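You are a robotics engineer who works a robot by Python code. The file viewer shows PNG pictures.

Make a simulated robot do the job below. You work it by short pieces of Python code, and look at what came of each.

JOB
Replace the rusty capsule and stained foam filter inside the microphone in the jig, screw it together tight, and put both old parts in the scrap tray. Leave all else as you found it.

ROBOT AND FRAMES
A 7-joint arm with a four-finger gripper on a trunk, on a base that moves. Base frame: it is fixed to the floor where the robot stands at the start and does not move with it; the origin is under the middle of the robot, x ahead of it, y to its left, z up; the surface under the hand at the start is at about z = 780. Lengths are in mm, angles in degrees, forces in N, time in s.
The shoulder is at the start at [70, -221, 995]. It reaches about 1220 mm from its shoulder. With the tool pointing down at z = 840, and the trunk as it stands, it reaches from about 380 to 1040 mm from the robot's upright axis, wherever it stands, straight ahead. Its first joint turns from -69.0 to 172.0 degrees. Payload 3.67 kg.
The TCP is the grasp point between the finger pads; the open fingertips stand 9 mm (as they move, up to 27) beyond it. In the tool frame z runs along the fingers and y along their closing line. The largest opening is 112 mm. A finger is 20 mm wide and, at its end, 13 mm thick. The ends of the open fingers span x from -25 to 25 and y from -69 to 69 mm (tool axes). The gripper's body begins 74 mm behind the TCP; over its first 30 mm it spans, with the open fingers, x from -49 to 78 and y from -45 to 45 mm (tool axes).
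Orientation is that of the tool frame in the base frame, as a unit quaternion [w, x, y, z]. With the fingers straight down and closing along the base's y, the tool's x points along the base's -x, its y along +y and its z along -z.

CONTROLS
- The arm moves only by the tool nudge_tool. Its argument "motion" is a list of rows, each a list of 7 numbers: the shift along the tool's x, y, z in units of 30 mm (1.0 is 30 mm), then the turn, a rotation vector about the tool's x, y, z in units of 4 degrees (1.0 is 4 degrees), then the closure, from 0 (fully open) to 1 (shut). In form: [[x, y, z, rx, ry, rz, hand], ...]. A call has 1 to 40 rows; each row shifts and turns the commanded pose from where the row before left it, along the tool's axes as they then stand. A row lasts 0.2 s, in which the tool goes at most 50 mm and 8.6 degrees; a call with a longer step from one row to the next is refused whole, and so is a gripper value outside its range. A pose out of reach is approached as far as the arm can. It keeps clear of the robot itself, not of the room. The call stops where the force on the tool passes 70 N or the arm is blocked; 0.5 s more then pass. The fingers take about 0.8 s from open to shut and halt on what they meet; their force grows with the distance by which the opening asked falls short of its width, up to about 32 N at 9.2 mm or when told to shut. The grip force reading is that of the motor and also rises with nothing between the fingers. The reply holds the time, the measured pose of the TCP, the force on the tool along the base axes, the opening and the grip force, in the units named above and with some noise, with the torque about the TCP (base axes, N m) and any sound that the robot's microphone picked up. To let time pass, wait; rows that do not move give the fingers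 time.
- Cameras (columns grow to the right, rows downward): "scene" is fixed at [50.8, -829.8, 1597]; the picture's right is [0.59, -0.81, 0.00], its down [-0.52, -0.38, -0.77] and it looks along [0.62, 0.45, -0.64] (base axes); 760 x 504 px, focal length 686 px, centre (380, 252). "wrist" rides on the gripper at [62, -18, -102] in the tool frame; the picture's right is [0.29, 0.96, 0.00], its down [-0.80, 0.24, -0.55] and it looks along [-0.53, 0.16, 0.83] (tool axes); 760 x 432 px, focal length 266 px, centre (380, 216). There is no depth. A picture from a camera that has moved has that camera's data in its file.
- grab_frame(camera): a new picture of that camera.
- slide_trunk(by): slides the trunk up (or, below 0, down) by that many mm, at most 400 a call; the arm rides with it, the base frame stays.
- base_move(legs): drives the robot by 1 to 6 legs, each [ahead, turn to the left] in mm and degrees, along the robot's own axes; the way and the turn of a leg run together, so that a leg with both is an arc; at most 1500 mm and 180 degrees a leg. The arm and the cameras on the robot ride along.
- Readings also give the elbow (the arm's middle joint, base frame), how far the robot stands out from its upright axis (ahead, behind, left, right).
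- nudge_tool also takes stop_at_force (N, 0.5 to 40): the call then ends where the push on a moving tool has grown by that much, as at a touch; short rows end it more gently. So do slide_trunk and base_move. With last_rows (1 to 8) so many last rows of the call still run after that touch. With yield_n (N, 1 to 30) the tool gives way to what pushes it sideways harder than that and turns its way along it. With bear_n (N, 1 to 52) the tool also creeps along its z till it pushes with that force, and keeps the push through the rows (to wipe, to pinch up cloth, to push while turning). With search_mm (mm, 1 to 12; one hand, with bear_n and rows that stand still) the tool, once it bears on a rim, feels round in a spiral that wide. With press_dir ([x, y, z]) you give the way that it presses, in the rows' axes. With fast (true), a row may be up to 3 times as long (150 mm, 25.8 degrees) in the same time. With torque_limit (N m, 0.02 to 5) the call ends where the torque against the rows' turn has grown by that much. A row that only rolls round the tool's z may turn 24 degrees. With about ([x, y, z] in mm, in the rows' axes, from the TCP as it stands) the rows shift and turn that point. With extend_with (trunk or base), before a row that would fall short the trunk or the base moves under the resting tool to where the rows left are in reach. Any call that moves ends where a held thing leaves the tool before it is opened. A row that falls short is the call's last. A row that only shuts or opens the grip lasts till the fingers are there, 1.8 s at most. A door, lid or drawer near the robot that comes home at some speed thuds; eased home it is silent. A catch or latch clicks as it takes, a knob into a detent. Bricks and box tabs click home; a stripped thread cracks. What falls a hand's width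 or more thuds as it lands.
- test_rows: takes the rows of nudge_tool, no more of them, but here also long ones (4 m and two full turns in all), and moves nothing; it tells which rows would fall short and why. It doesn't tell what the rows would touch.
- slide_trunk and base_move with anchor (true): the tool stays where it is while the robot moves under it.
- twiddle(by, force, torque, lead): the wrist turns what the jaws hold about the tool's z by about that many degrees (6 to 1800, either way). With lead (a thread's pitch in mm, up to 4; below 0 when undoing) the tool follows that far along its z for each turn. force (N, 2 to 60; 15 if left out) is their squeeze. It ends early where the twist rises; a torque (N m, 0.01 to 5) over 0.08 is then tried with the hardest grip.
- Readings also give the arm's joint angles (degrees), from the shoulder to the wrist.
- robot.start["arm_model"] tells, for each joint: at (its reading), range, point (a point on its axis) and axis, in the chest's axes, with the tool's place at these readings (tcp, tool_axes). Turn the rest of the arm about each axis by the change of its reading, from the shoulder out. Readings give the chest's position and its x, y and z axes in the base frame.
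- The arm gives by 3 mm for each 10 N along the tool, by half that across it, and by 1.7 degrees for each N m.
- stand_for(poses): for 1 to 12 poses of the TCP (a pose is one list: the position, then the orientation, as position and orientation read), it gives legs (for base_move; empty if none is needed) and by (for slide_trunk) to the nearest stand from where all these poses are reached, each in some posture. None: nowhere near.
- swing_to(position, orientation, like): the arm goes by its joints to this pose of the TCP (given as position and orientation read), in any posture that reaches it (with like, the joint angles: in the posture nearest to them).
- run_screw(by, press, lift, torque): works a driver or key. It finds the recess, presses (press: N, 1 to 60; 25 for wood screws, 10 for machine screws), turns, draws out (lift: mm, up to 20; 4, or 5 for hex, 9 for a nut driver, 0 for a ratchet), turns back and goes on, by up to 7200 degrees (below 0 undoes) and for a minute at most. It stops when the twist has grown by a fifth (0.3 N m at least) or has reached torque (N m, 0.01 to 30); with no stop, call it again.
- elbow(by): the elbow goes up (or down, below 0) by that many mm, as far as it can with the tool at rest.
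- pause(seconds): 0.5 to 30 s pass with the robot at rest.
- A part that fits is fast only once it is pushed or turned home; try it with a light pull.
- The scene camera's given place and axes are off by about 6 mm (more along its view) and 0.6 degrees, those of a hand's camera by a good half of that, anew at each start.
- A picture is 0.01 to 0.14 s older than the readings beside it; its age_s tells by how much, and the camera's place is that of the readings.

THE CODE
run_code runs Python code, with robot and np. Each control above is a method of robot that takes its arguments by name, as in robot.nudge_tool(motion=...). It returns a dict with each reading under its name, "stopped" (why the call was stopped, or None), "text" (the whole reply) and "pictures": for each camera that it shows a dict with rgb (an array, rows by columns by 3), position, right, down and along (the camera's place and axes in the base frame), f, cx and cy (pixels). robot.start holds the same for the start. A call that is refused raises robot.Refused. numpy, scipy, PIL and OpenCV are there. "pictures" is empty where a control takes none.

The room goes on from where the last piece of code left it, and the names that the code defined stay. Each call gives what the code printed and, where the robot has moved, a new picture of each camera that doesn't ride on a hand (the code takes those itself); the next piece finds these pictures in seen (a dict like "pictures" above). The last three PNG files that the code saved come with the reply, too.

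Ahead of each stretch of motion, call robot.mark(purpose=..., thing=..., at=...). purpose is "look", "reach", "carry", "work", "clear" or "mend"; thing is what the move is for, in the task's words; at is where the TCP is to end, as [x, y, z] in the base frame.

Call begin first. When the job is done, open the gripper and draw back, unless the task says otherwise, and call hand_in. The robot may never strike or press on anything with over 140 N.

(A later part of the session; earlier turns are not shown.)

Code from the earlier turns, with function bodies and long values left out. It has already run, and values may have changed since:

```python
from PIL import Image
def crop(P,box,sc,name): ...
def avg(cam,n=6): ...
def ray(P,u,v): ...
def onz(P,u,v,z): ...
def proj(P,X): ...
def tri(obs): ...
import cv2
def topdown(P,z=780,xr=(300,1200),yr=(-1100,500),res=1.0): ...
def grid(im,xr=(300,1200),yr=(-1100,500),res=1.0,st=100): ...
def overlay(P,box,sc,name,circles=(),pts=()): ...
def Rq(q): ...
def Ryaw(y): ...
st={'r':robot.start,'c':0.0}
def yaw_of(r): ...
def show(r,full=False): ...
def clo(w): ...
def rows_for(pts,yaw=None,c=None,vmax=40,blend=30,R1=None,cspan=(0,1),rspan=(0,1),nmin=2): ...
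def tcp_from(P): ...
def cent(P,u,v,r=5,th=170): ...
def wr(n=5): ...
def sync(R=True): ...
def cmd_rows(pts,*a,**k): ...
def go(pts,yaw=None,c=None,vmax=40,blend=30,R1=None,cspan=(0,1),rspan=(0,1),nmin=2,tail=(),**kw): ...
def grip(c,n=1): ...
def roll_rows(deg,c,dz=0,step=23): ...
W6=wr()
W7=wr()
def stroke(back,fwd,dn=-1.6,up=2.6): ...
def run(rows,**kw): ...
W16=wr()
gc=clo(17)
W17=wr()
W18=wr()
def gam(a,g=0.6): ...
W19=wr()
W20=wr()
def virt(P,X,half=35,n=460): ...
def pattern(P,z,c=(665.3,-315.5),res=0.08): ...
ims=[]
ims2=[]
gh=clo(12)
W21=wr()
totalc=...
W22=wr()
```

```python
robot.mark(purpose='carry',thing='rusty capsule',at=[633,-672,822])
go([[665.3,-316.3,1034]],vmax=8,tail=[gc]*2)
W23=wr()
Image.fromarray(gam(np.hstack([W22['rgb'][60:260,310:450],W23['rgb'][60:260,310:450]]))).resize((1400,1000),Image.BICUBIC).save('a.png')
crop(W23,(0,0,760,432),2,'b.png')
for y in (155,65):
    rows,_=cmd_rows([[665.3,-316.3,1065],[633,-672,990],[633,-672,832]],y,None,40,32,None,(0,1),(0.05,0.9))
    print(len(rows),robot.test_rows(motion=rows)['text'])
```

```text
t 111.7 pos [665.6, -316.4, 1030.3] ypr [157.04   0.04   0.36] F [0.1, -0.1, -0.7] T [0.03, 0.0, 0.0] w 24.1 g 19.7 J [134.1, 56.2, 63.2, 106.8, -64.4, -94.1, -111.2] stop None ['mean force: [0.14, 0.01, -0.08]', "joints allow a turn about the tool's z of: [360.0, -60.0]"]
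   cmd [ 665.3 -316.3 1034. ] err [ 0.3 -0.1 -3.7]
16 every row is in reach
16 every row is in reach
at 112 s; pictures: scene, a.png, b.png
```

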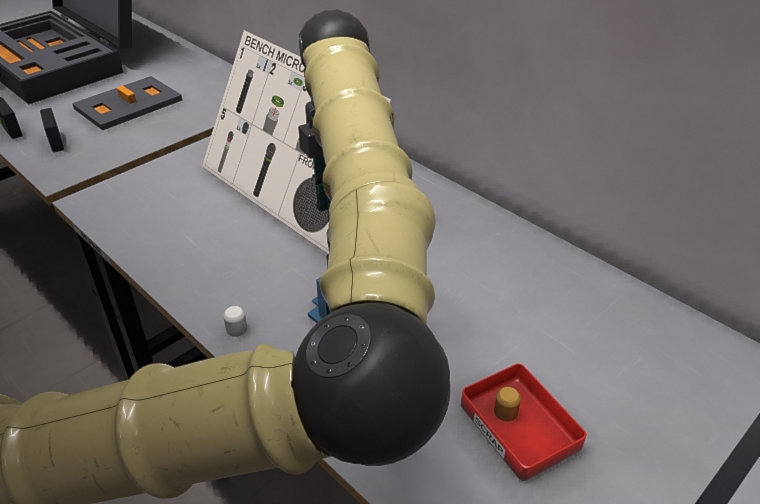

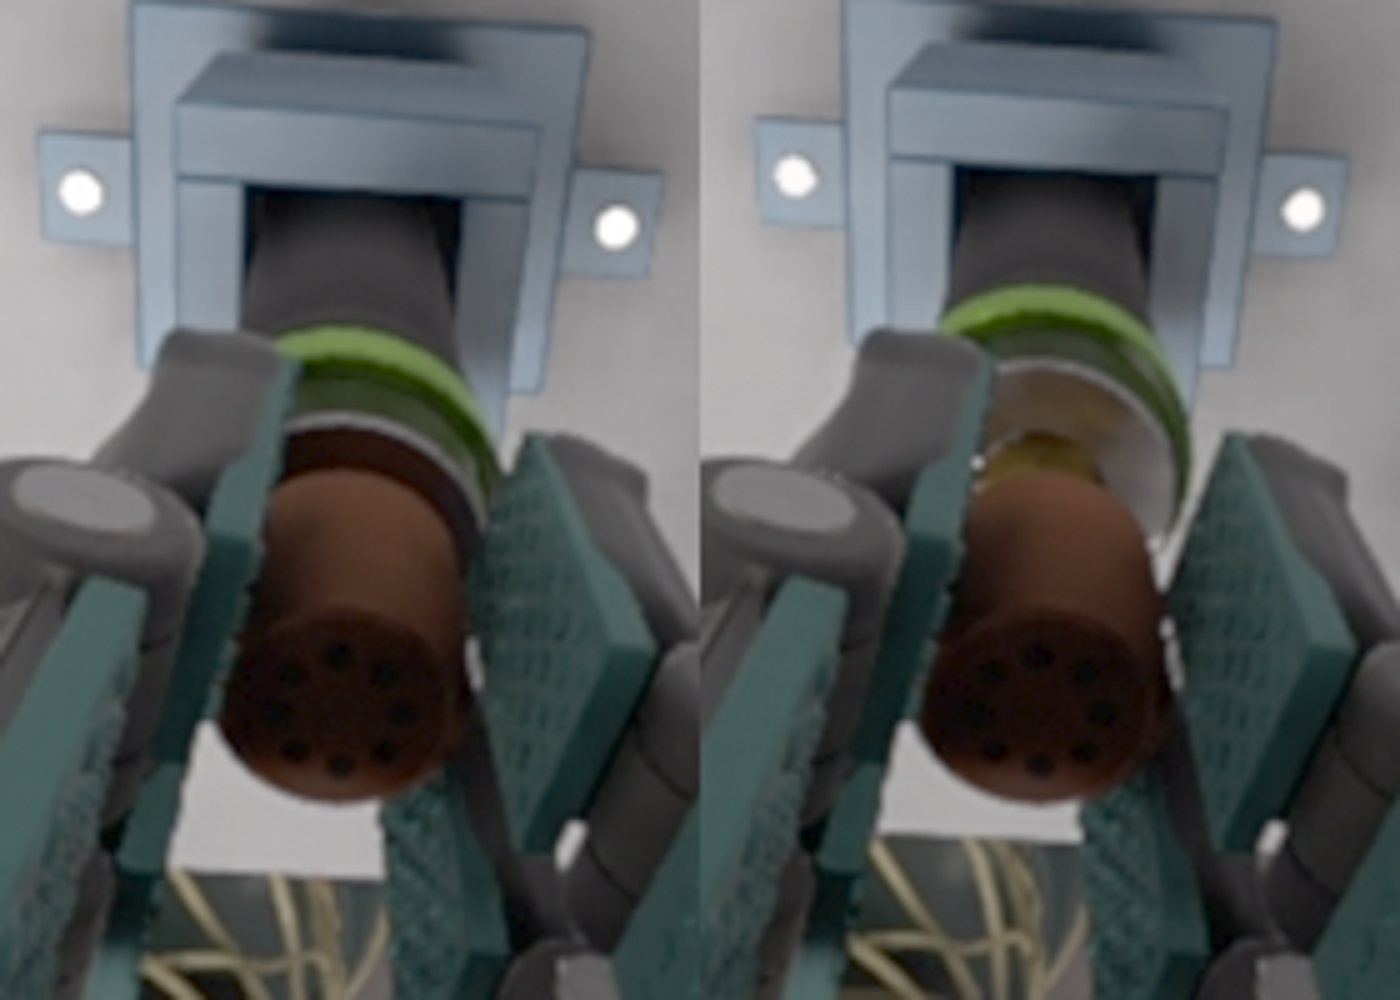

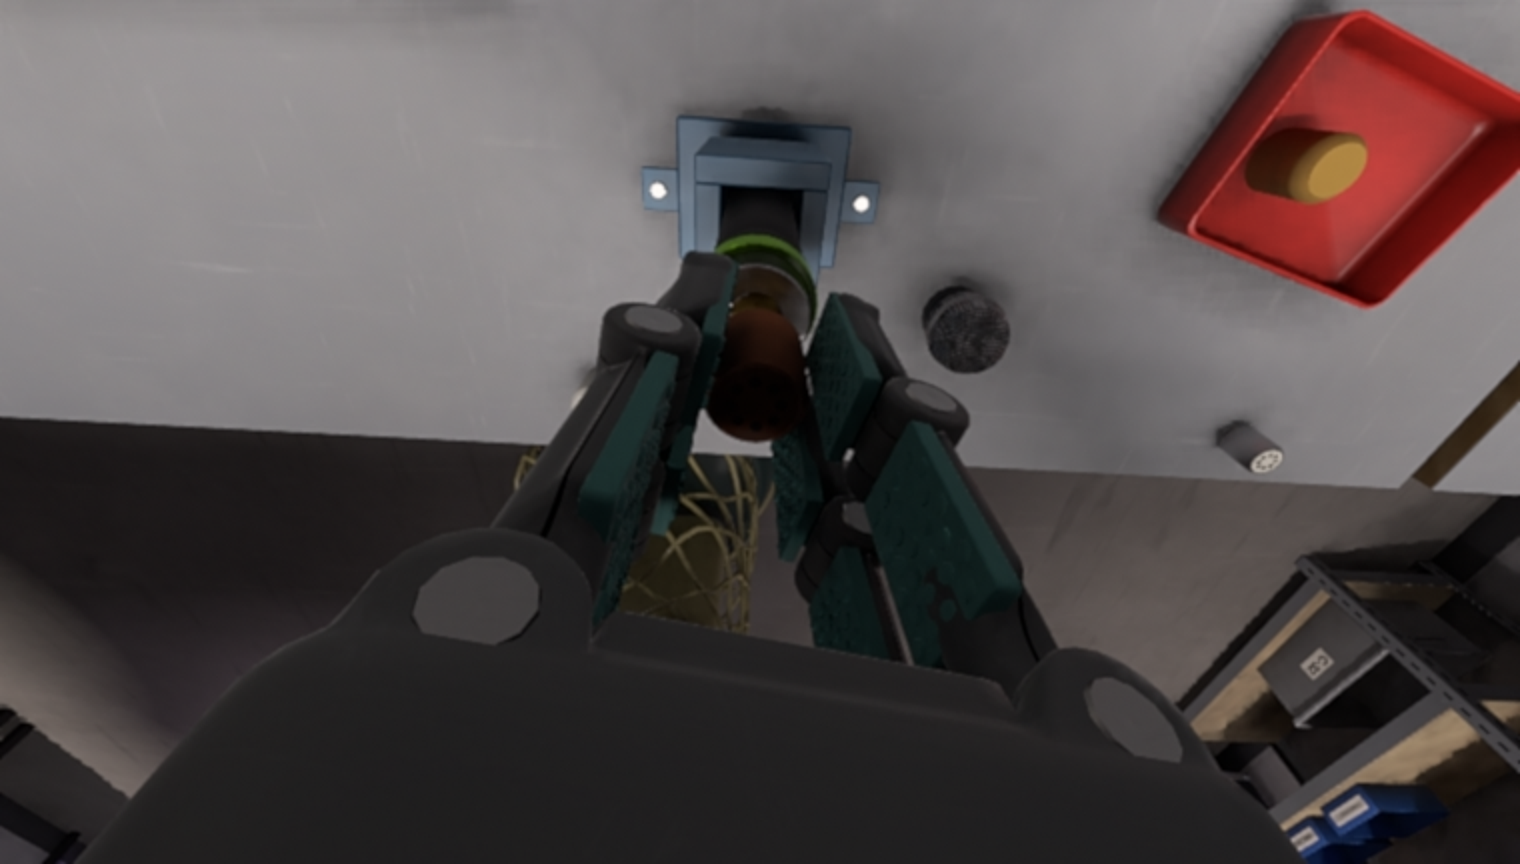

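```python
st['p'][2]-=2.5
print(st['r']['elbow'])
r=go([[665.3,-316.3,1062],[633,-672,990],[633,-672,833]],yaw=155,blend=40); print(r['elbow'])
W24=wr(); S24=avg('scene')
r=go([[633,-672,815]],vmax=2.5,stop_at_force=2)
W25=wr()
crop(S24,(300,180,380,280),11,'a.png'); crop(W25,(0,0,760,432),2,'b.png')
```

```text
[307.7, -636.7, 1202.5]
t 116.1 pos [628.7, -672.1, 831.8] ypr [154.93   0.42   0.21] F [0.1, -0.1, -1.2] T [0.02, 0.0, 0.01] w 24.1 g 19.5 J [131.6, 82.9, 50.7, 96.5, -84.9, -91.8, -142.9] stop None ["joints allow a turn about the tool's z of: [310.0, -20.0]"]
   cmd [ 633. -672.  833.] err [-4.3 -0.1 -1.2]
[154.8, -735.8, 1036.4]
t 117.8 pos [631.3, -670.7, 823.1] ypr [154.93   0.42   0.21] F [-0.3, 0.0, -0.6] T [-0.02, 0.01, -0.01] w 24.1 g 19.8 J [131.3, 82.7, 50.3, 96.7, -85.1, -91.0, -142.6] stop stopped in row 6: the force on the tool changed by as much as was asked; the commanded pose now lies on the row's line, as far along as the tool got ["joints allow a turn about the tool's z of: [310.0, -20.0]", "stopped in row 6: the force on the tool changed by as much as was asked; the commanded pose now lies on the row's line, as far along as the tool got"]
   cmd [ 633.  -672.   823.1] err [-1.7  1.3 -0. ]
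at 118 s; pictures: scene, a.png, b.png
```

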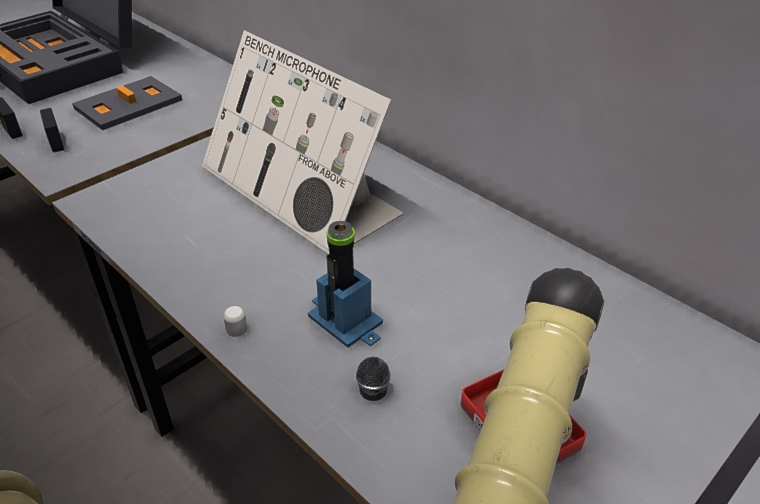

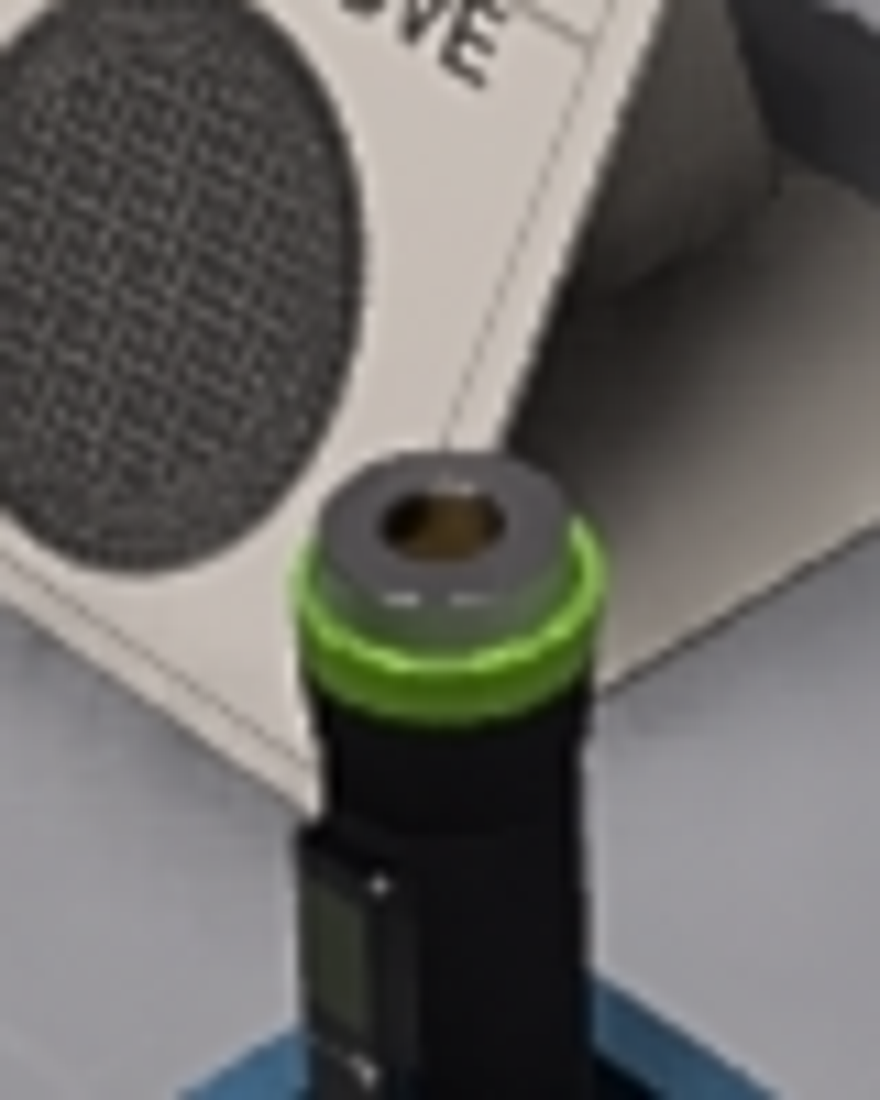

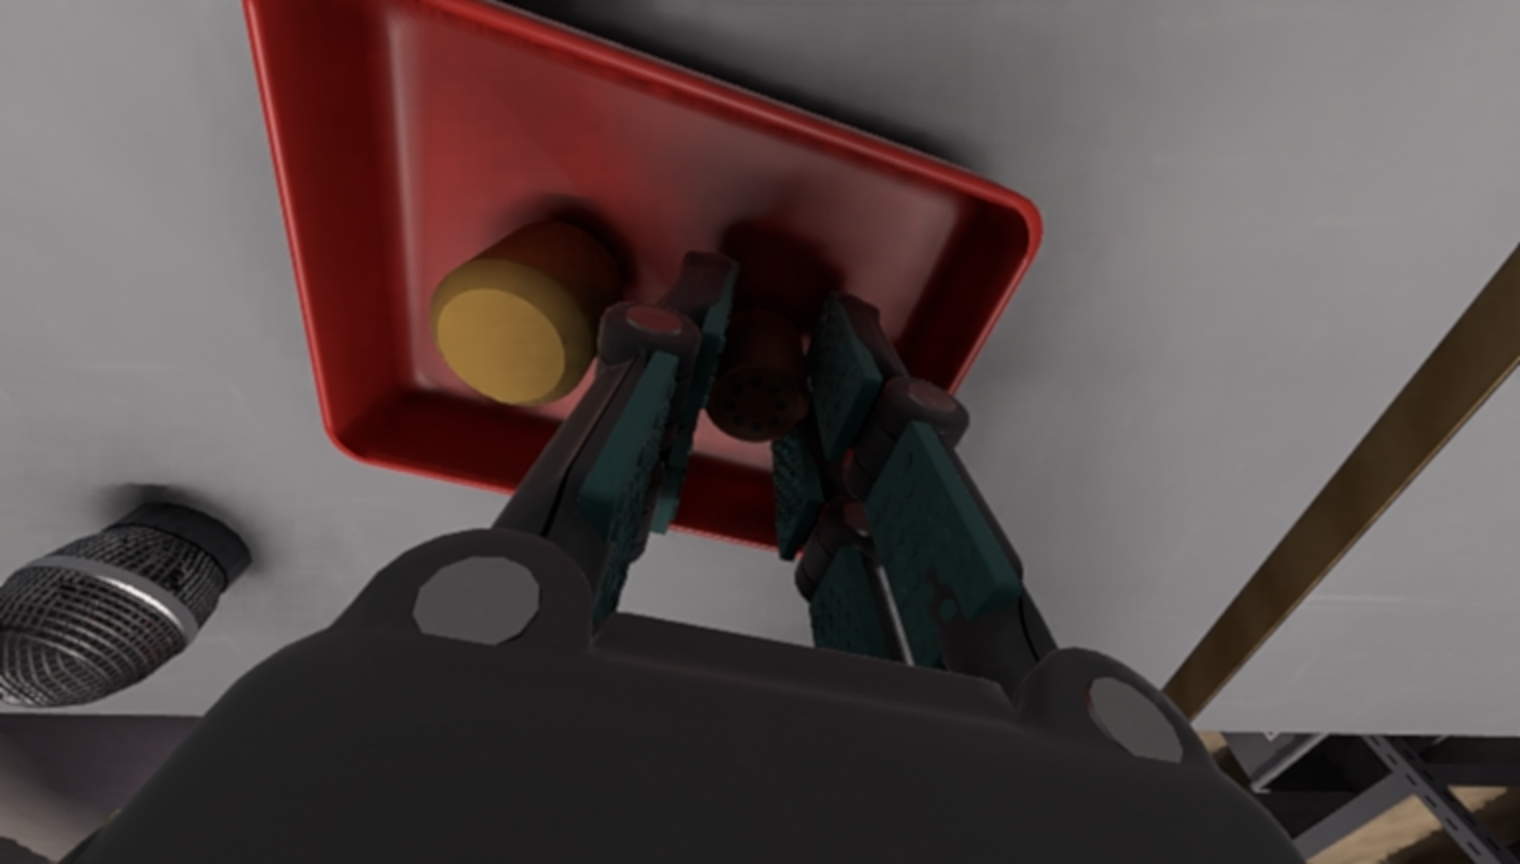

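```python
print([onz(P,u,v,815) for P,u,v in ((W6,20+292/12,150+441/12),(W7,1349/2,422/2),(W23,1266/2,461/2))])
robot.mark(purpose='clear',thing='rusty capsule',at=[633,-672,880])
grip(clo(36))
robot.mark(purpose='reach',thing='new capsule',at=[451,-670,820])
r=go([[633,-672,905],[452,-670,905],[452,-670,858]],yaw=155,c=clo(46),cspan=(0.3,0.9),blend=40); print(r['elbow'])
W26=wr(); crop(W26,(0,0,760,432),2,'b.png')
overlay(W26,(310,60,450,220),7,'a.png',[(451,-670,z,r) for z,r in ((815,11),(787,12.6))])
print(pattern(W26,815,(451,-670))[0])
```

```text
[array([ 447.92, -669.08,  815.  ]), array([ 454.06, -669.91,  815.  ]), array([ 454.12, -669.08,  815.  ])]
t 119.2 pos [631.1, -670.4, 824.9] ypr [154.93   0.4    0.32] F [0.4, 0.2, -0.5] T [0.01, 0.02, 0.0] w 35.9 g 0.1 J [131.4, 82.7, 50.3, 96.8, -85.0, -91.1, -142.5] stop None ['mean force: [-0.09, 0.03, -0.21]', "joints allow a turn about the tool's z of: [310.0, -20.0]"]
   cmd [ 633.  -672.   823.1] err [-1.9  1.6  1.8]
t 122.4 pos [450.4, -667.6, 857.7] ypr [154.82   0.09   0.14] F [0.4, 0.7, -0.4] T [0.02, 0.02, 0.01] w 45.5 g 0.1 J [131.6, 105.0, 67.1, 115.9, -91.3, -110.2, -142.0] stop None ["joints allow a turn about the tool's z of: [310.0, -30.0]"]
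   cmd [ 452. -670.  858.] err [-1.6  2.4 -0.3]
[3.0, -731.3, 913.1]
[ 451.13 -673.15    5.95   44.29   -1.86]
at 122 s; pictures: scene, b.png, a.png
```

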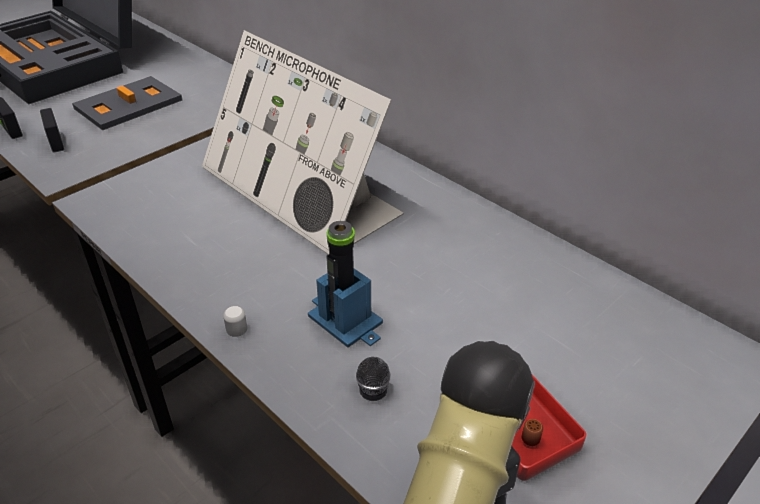

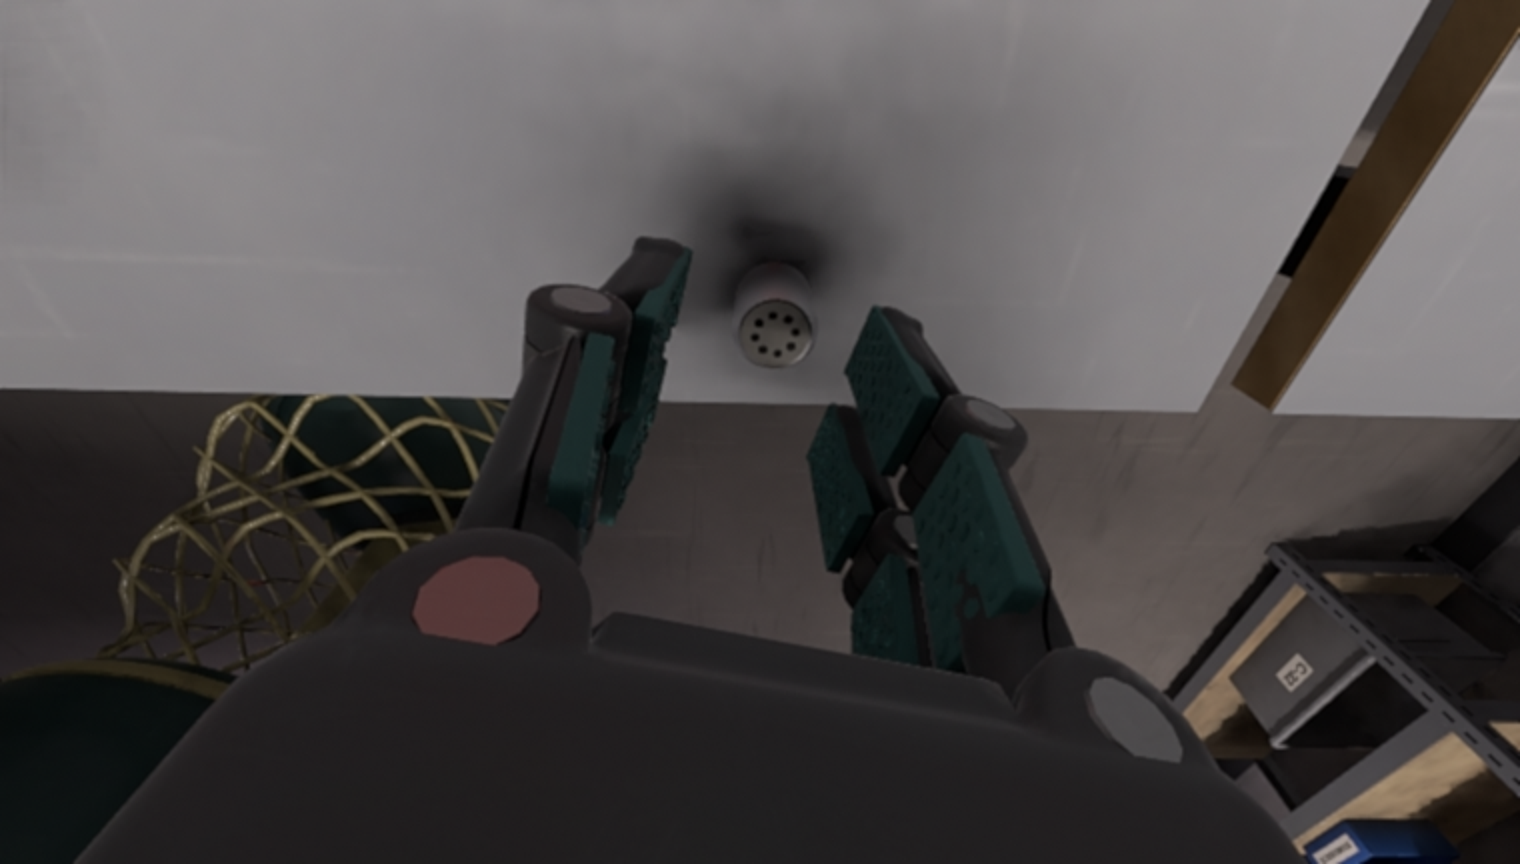

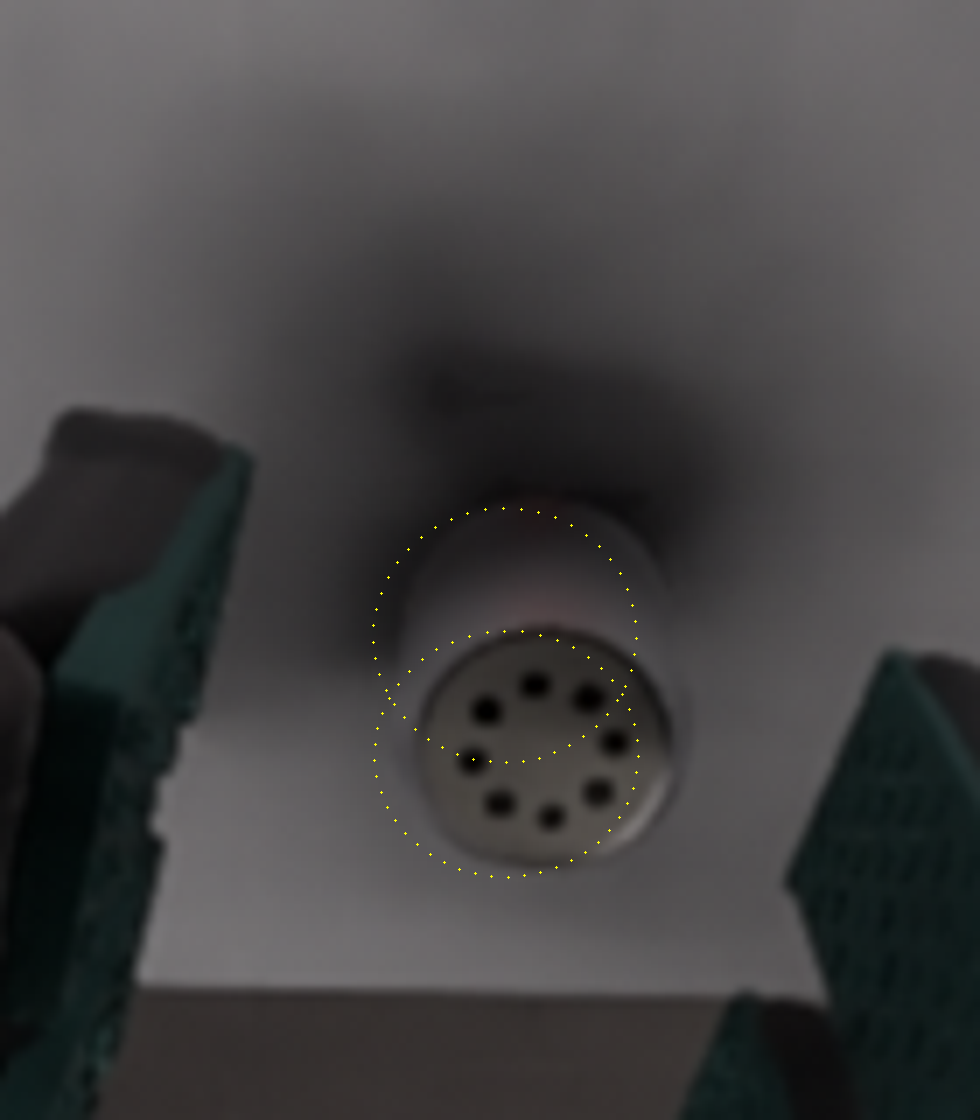

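```python
r=go([[453.5,-675.1,840],[453.5,-675.1,821]],c=clo(36),vmax=16)
W27=wr()
v=pattern(W27,815,(451,-673))[0]; print(v)
def intool(P,xy): return P['Rt'].T@np.array([xy[0]-P['tcp'][0],xy[1]-P['tcp'][1],0])
print(intool(W27,v), 'ref',intool(W22,pattern(W22,W22['tcp'][2]-6,(665,-316))[0]))
Image.fromarray(gam(np.hstack([W22['rgb'][60:260,310:450],W27['rgb'][60:260,310:450]]))).resize((1400,1000),Image.BICUBIC).save('a.png')
```

```text
t 124.2 pos [452.7, -672.4, 821.5] ypr [154.82   0.06   0.25] F [0.1, -0.4, -1.0] T [-0.01, -0.02, 0.0] w 37.6 g 0.0 J [129.9, 106.0, 64.8, 116.3, -93.2, -106.7, -142.6] stop None ["joints allow a turn about the tool's z of: [310.0, -30.0]"]
   cmd [ 453.5 -675.1  821. ] err [-0.8  2.7  0.5]
[ 451.96 -674.52    5.84   44.2    -1.75]
[ 0.23  2.23 -0.01] ref [-0.42 -0.    0.  ]
at 124 s; pictures: scene, a.png
```

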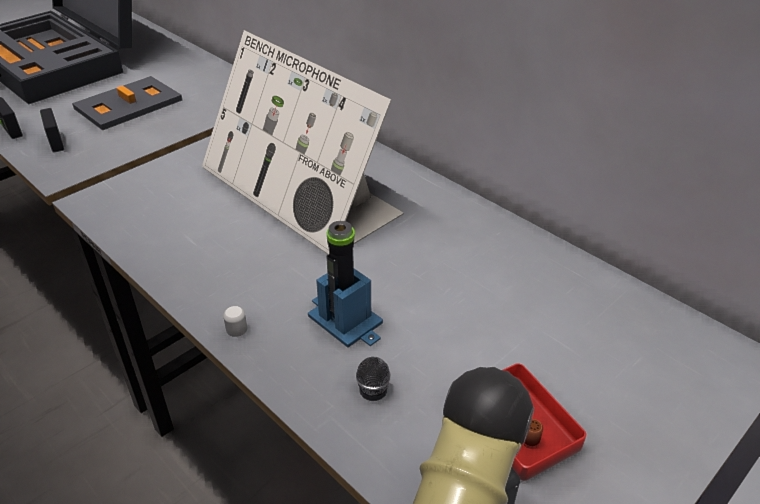

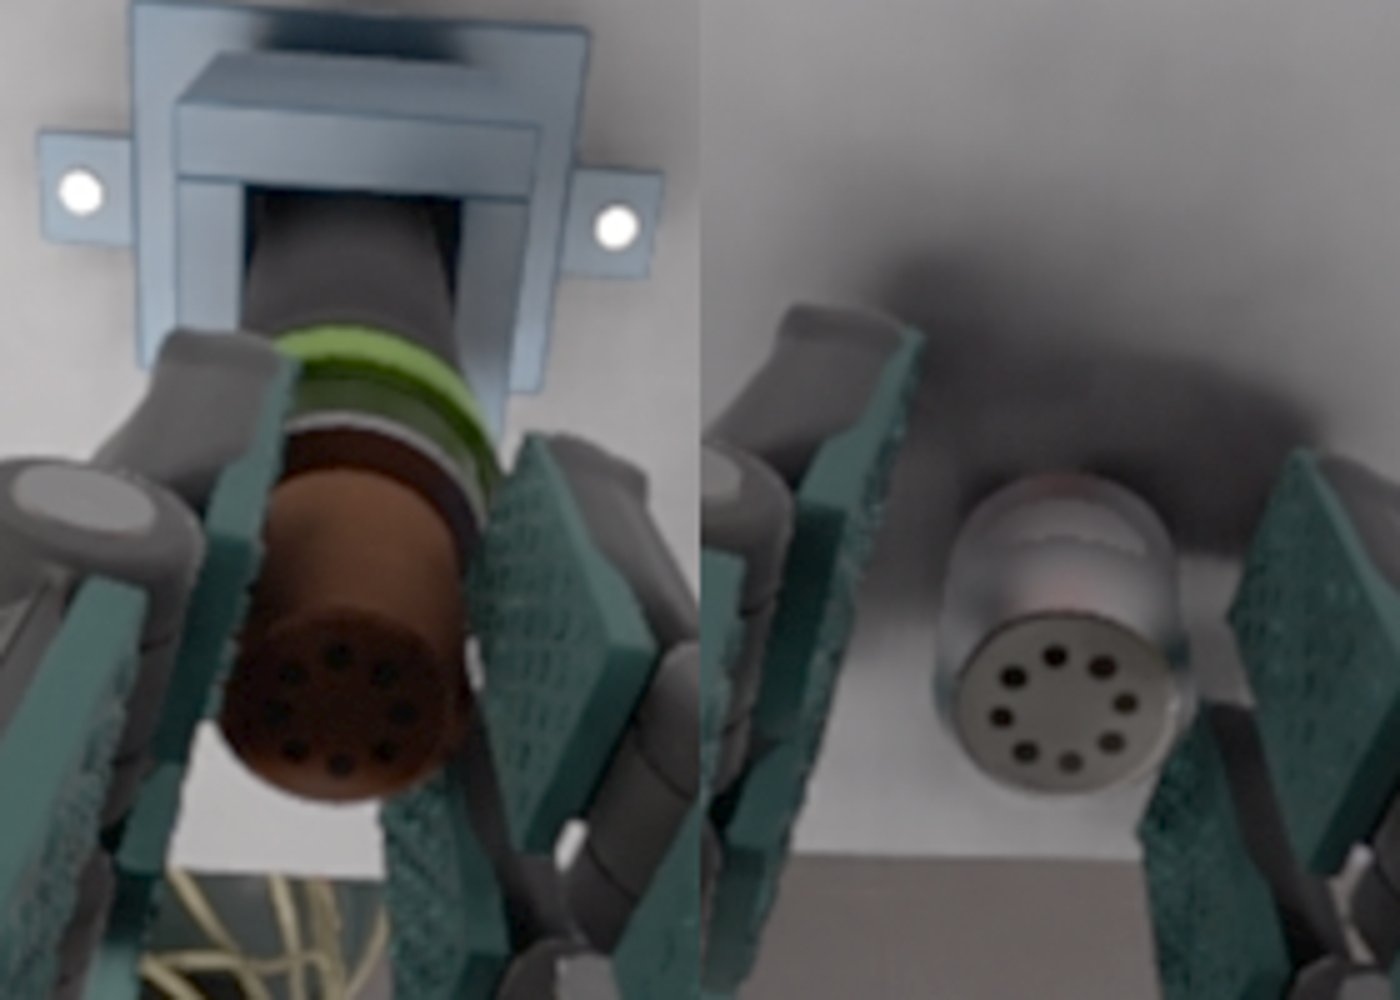

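```python
r=go([st['p']+st['R'].apply([0.2,2.2,0])],c=clo(31),tail=[clo(27),gc,gc])
W28=wr()
v=pattern(W28,W28['tcp'][2]-6,(452,-674))[0]; print(v,intool(W28,v))
Image.fromarray(gam(np.hstack([W22['rgb'][60:260,310:450],W28['rgb'][60:260,310:450]]))).resize((1400,1000),Image.BICUBIC).save('a.png')
p=st['p']
rows,_=cmd_rows([[p[0],p[1],900],[620,-400,1055],[665.5,-316.5,1055],[665.5,-316.5,1031]],157,None,40,40)
print(len(rows),robot.test_rows(motion=rows)['text'])
```

```text
t 125.8 pos [451.8, -674.3, 822.2] ypr [154.93  -0.02   0.11] F [0.1, -0.2, -0.1] T [0.02, 0.0, 0.0] w 23.7 g 19.0 J [129.9, 106.2, 65.0, 116.2, -93.5, -106.7, -142.9] stop None ['mean force: [0.0, 0.18, -0.15]', "joints allow a turn about the tool's z of: [310.0, -20.0]"]
   cmd [ 452.75 -677.18  821.  ] err [-0.95  2.88  1.2 ]
[ 452.13 -674.      5.81    1.55   -1.82] [ 0.17 -0.41  0.  ]
16 every row is in reach
at 126 s; pictures: scene, a.png
```

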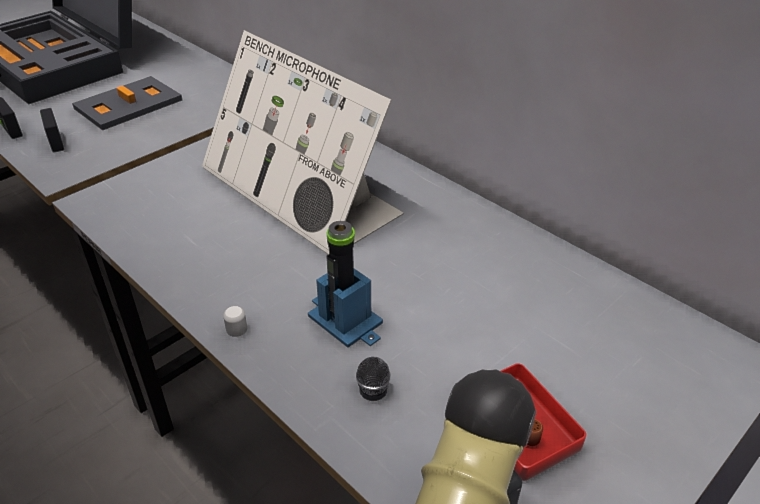

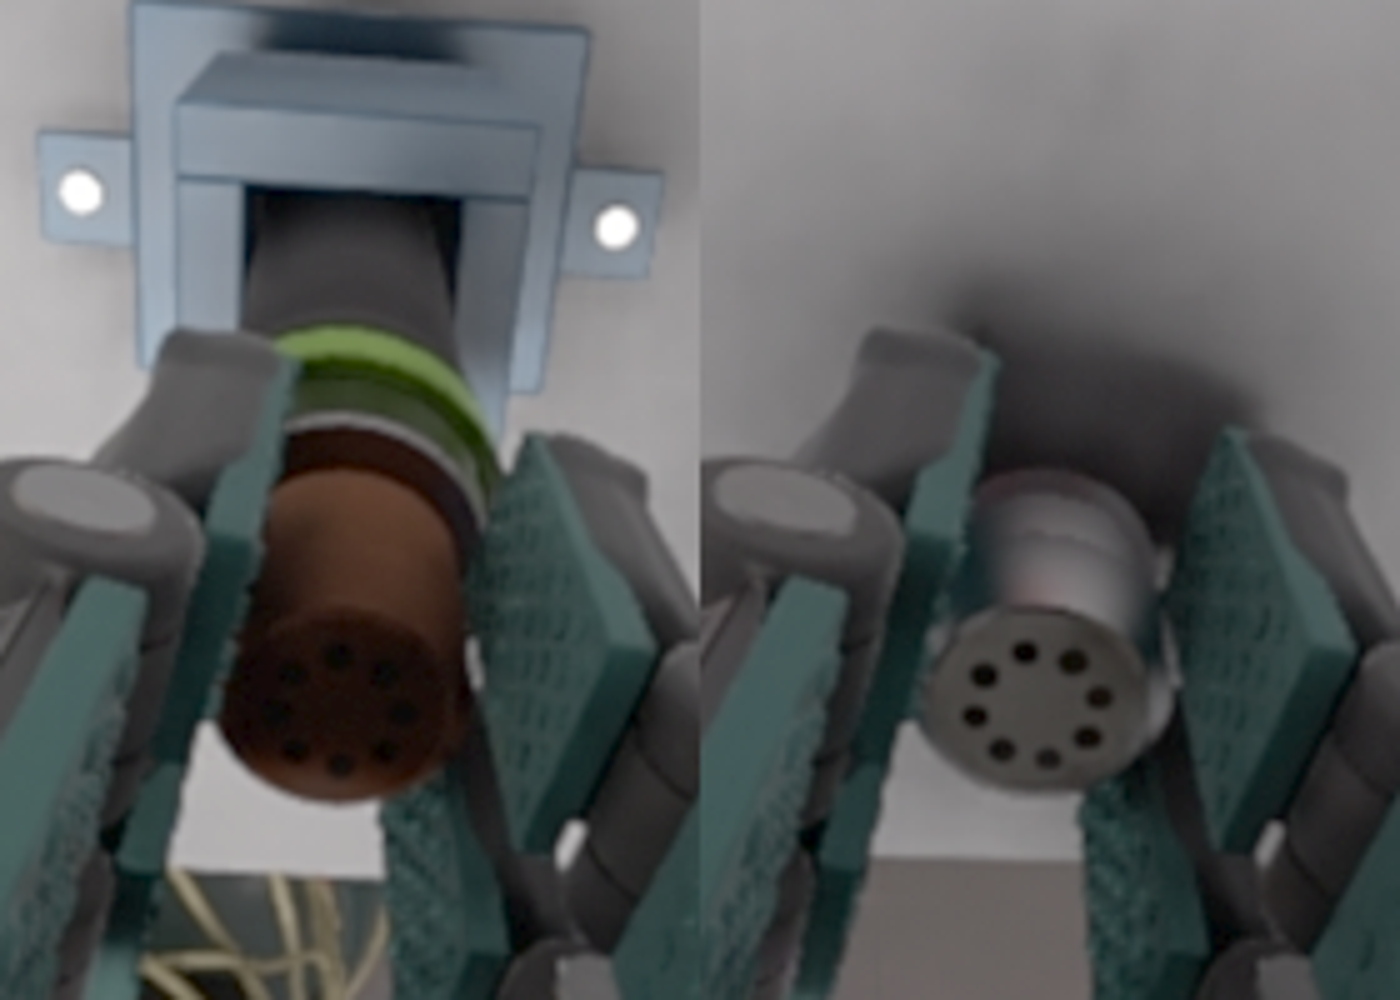

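```python
st['p']=st['p']+np.array([-1.0,1.8,0.5]); p=st['p']
robot.mark(purpose='carry',thing='new capsule',at=[665.5,-316.5,1012])
r=go([[p[0],p[1],900],[620,-400,1055],[665.5,-316.5,1055],[665.5,-316.5,1031]],yaw=157,blend=40); print(r['elbow'])
W29=wr()
Image.fromarray(gam(np.hstack([W23['rgb'][100:220,330:430],W29['rgb'][100:220,330:430]]))).resize((1400,840),Image.BICUBIC).save('a.png')
def td(P,z,c=(665,-316),h=30,res=0.09,st_=10): 
    xr=(c[0]-h,c[0]+h); yr=(c[1]-h,c[1]+h); return grid(gam(topdown(P,z,xr,yr,res)),xr,yr,res,st_)
Image.fromarray(np.hstack([td(W23,974.5),td(W29,974.5)])).save('b.png')
```

```text
t 129.5 pos [668.0, -317.5, 1033.0] ypr [156.68  -0.16   0.2 ] F [-1.1, -0.6, 0.0] T [0.03, -0.02, 0.01] w 23.7 g 18.9 J [128.5, 57.5, 70.6, 106.6, -67.0, -97.3, -109.5] stop None ["joints allow a turn about the tool's z of: [360.0, -60.0]"]
   cmd [ 665.5 -316.5 1031. ] err [ 2.5 -1.   2. ]
[317.8, -638.2, 1179.4]
at 129 s; pictures: scene, a.png, b.png
```

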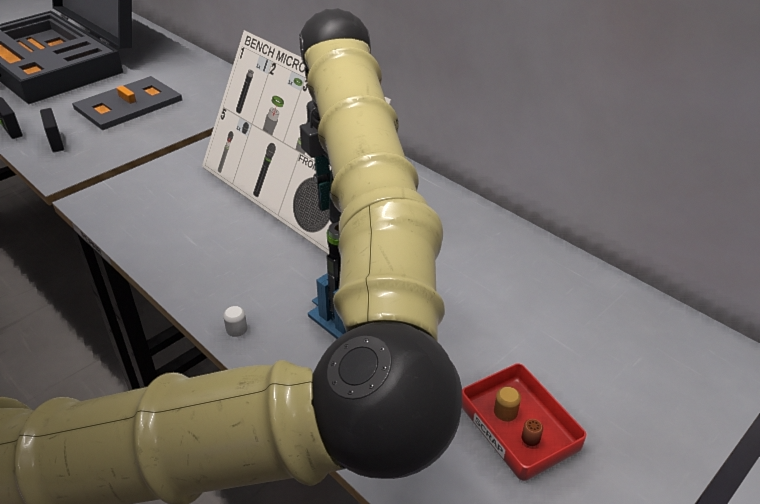

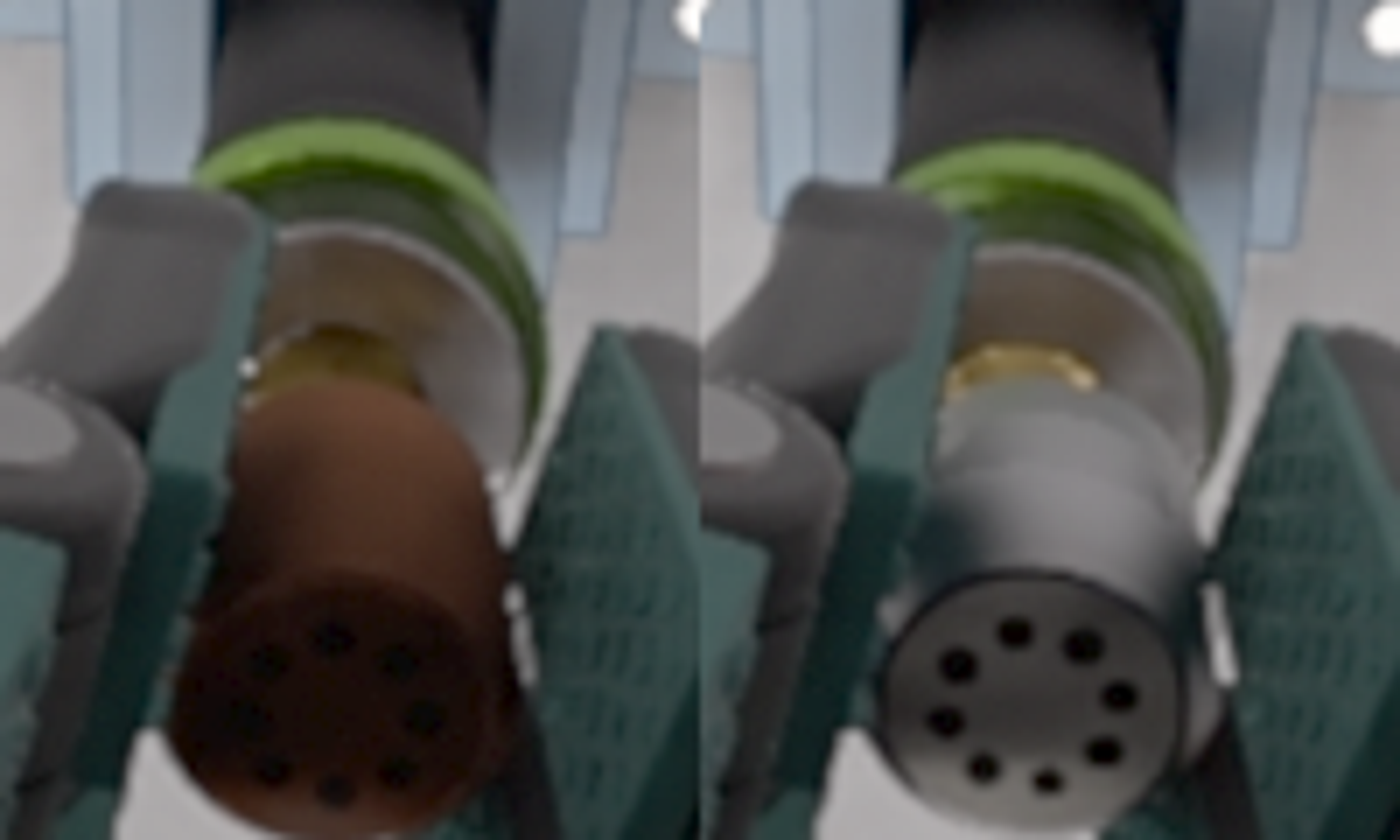

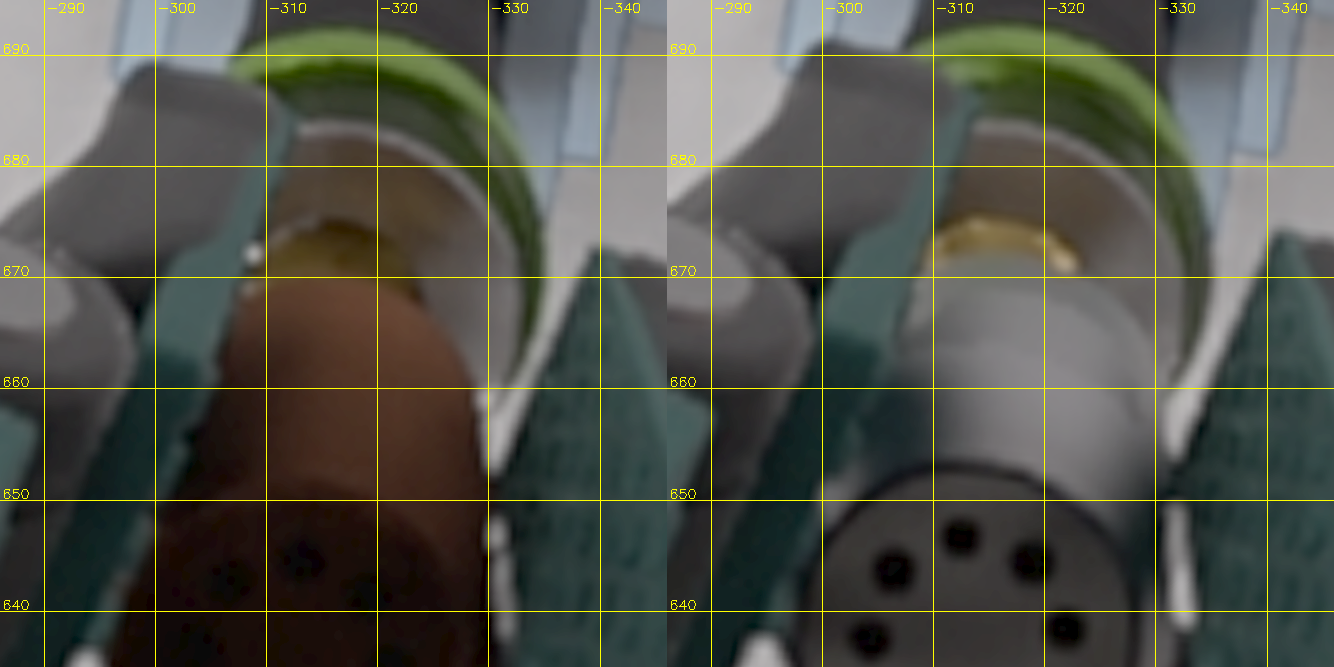

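```python
st['p']=st['p']+np.array([1.8,-0.8,1.5])
r=go([[665.7,-315.9,1020.5]],vmax=6)
W30=wr()
Image.fromarray(np.hstack([td(W22,974.5),td(W30,974.5)])).save('b.png')
```

```text
t 130.6 pos [665.2, -316.7, 1020.3] ypr [156.68  -0.14   0.09] F [-0.3, -0.4, 0.0] T [-0.04, 0.01, -0.04] w 23.7 g 18.7 J [128.2, 57.9, 70.0, 107.7, -67.5, -96.3, -109.1] stop None ["joints allow a turn about the tool's z of: [360.0, -60.0]"]
   cmd [ 665.7 -315.9 1020.5] err [-0.5 -0.8 -0.2]
at 131 s; pictures: scene, b.png
```

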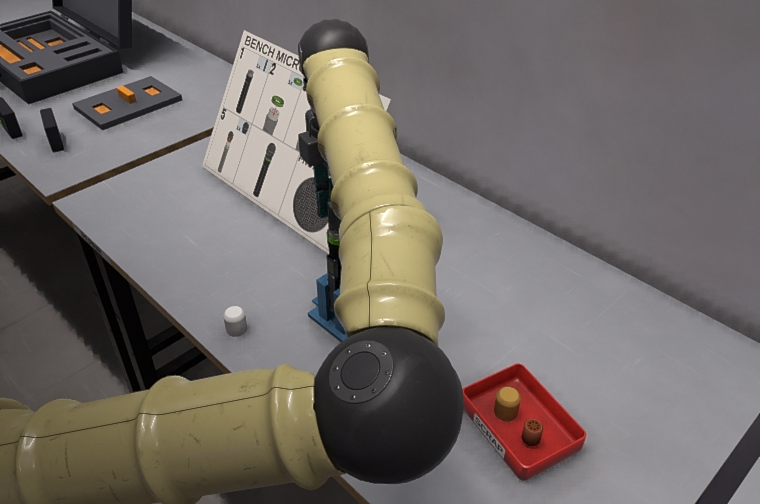

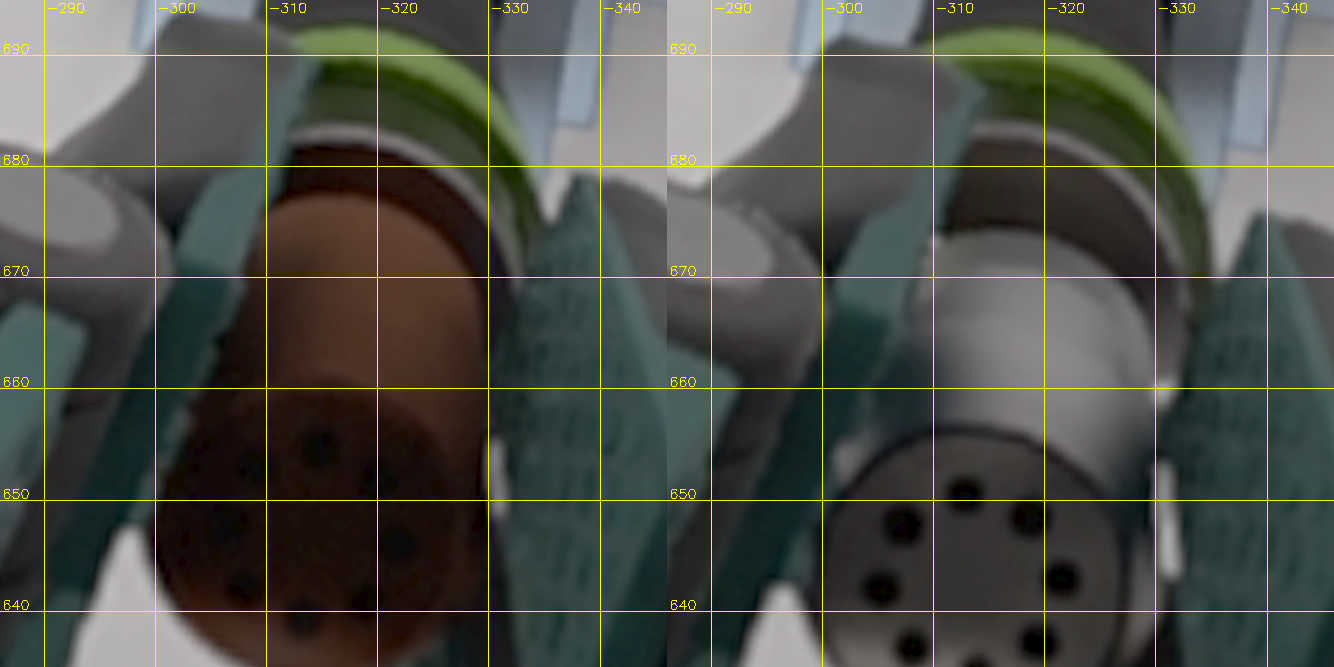

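```python
r=go([[666.0,-315.3,1018],[666.0,-315.3,1006]],vmax=1.5,blend=1,stop_at_force=3)
W31=wr()
Image.fromarray(np.hstack([td(W22,974.5),td(W31,974.5)])).save('b.png')
```

```text
t 132.8 pos [664.8, -316.3, 1011.9] ypr [156.68  -0.25   0.07] F [0.1, -0.4, -0.3] T [0.01, -0.02, -0.01] w 23.7 g 18.5 J [128.0, 58.1, 69.6, 108.2, -67.9, -95.6, -109.0] stop stopped in row 9: the force on the tool changed by as much as was asked; the commanded pose now lies on the row's line, as far along as the tool got ["joints allow a turn about the tool's z of: [360.0, -60.0]", "stopped in row 9: the force on the tool changed by as much as was asked; the commanded pose now lies on the row's line, as far along as the tool got"]
   cmd [ 666.  -315.3 1011.9] err [-1.2 -1.  -0. ]
at 133 s; pictures: scene, b.png
```

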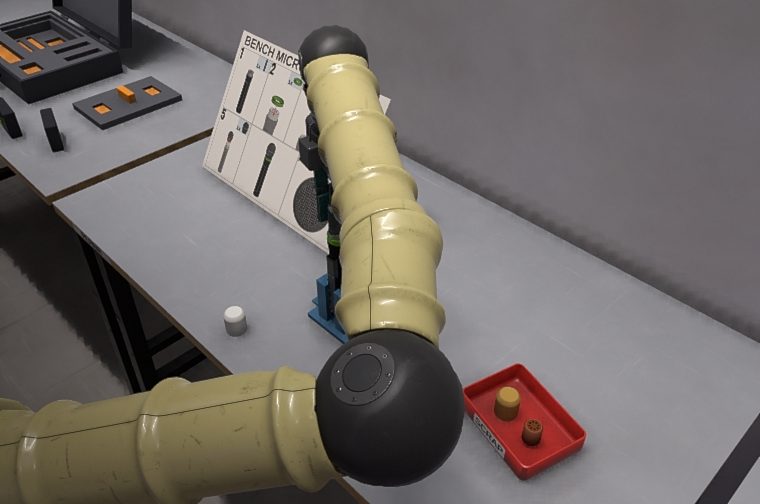

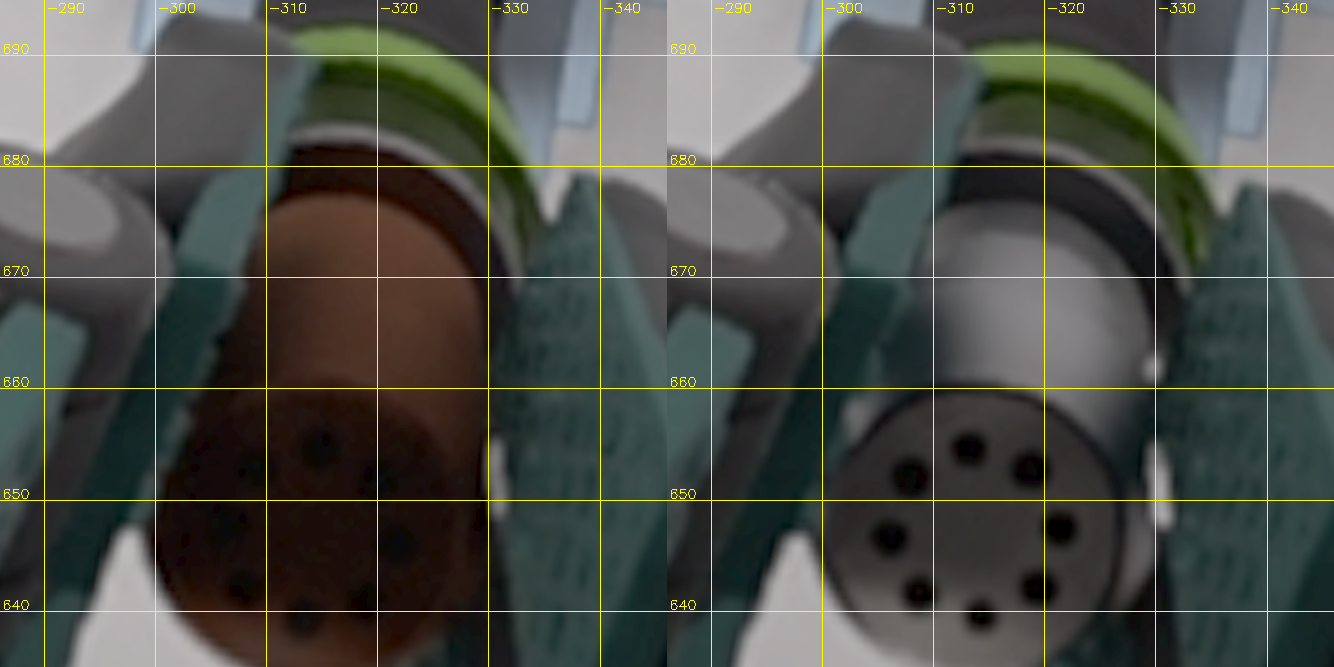

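```python
_run=run
def run(rows,**kw):
    r=_run(rows,**kw)
    if r['stopped'] and 'measured one' in r['stopped']: sync()
    return r
robot.mark(purpose='work',thing='new capsule (screw in)',at=[665.5,-316,1009])
r=run([[0,0,1.6/30,0,0,0,gc]]+roll_rows(270,gc,dz=-0.9)+[[0,0,0,0,0,0,gc]]*2,torque_limit=0.12)
W32=wr(); v=pattern(W32,1005,(665,-316))[0]; print(v,intool(W32,v))
Image.fromarray(gam(np.hstack([W31['rgb'][60:260,310:450],W32['rgb'][60:260,310:450]]))).resize((1400,1000),Image.BICUBIC).save('a.png')
```

```text
t 136.3 pos [664.2, -315.3, 1011.3] ypr [-113.41   -0.13    0.22] F [0.7, -0.5, 4.3] T [-0.06, -0.05, 0.01] w 23.7 g 18.6 J [151.7, 46.7, 35.5, 108.2, -54.5, -78.2, 151.6] stop None ['mean force: [0.92, -0.37, 3.53]', "joints allow a turn about the tool's z of: [90.0, -330.0]"]
   cmd [ 666.  -315.3 1009.4] err [-1.8  0.   1.9]
[ 664.17 -315.08    5.92    3.49   -2.16] [ 0.19 -0.12  0.  ]
at 136 s; pictures: scene, a.png
```

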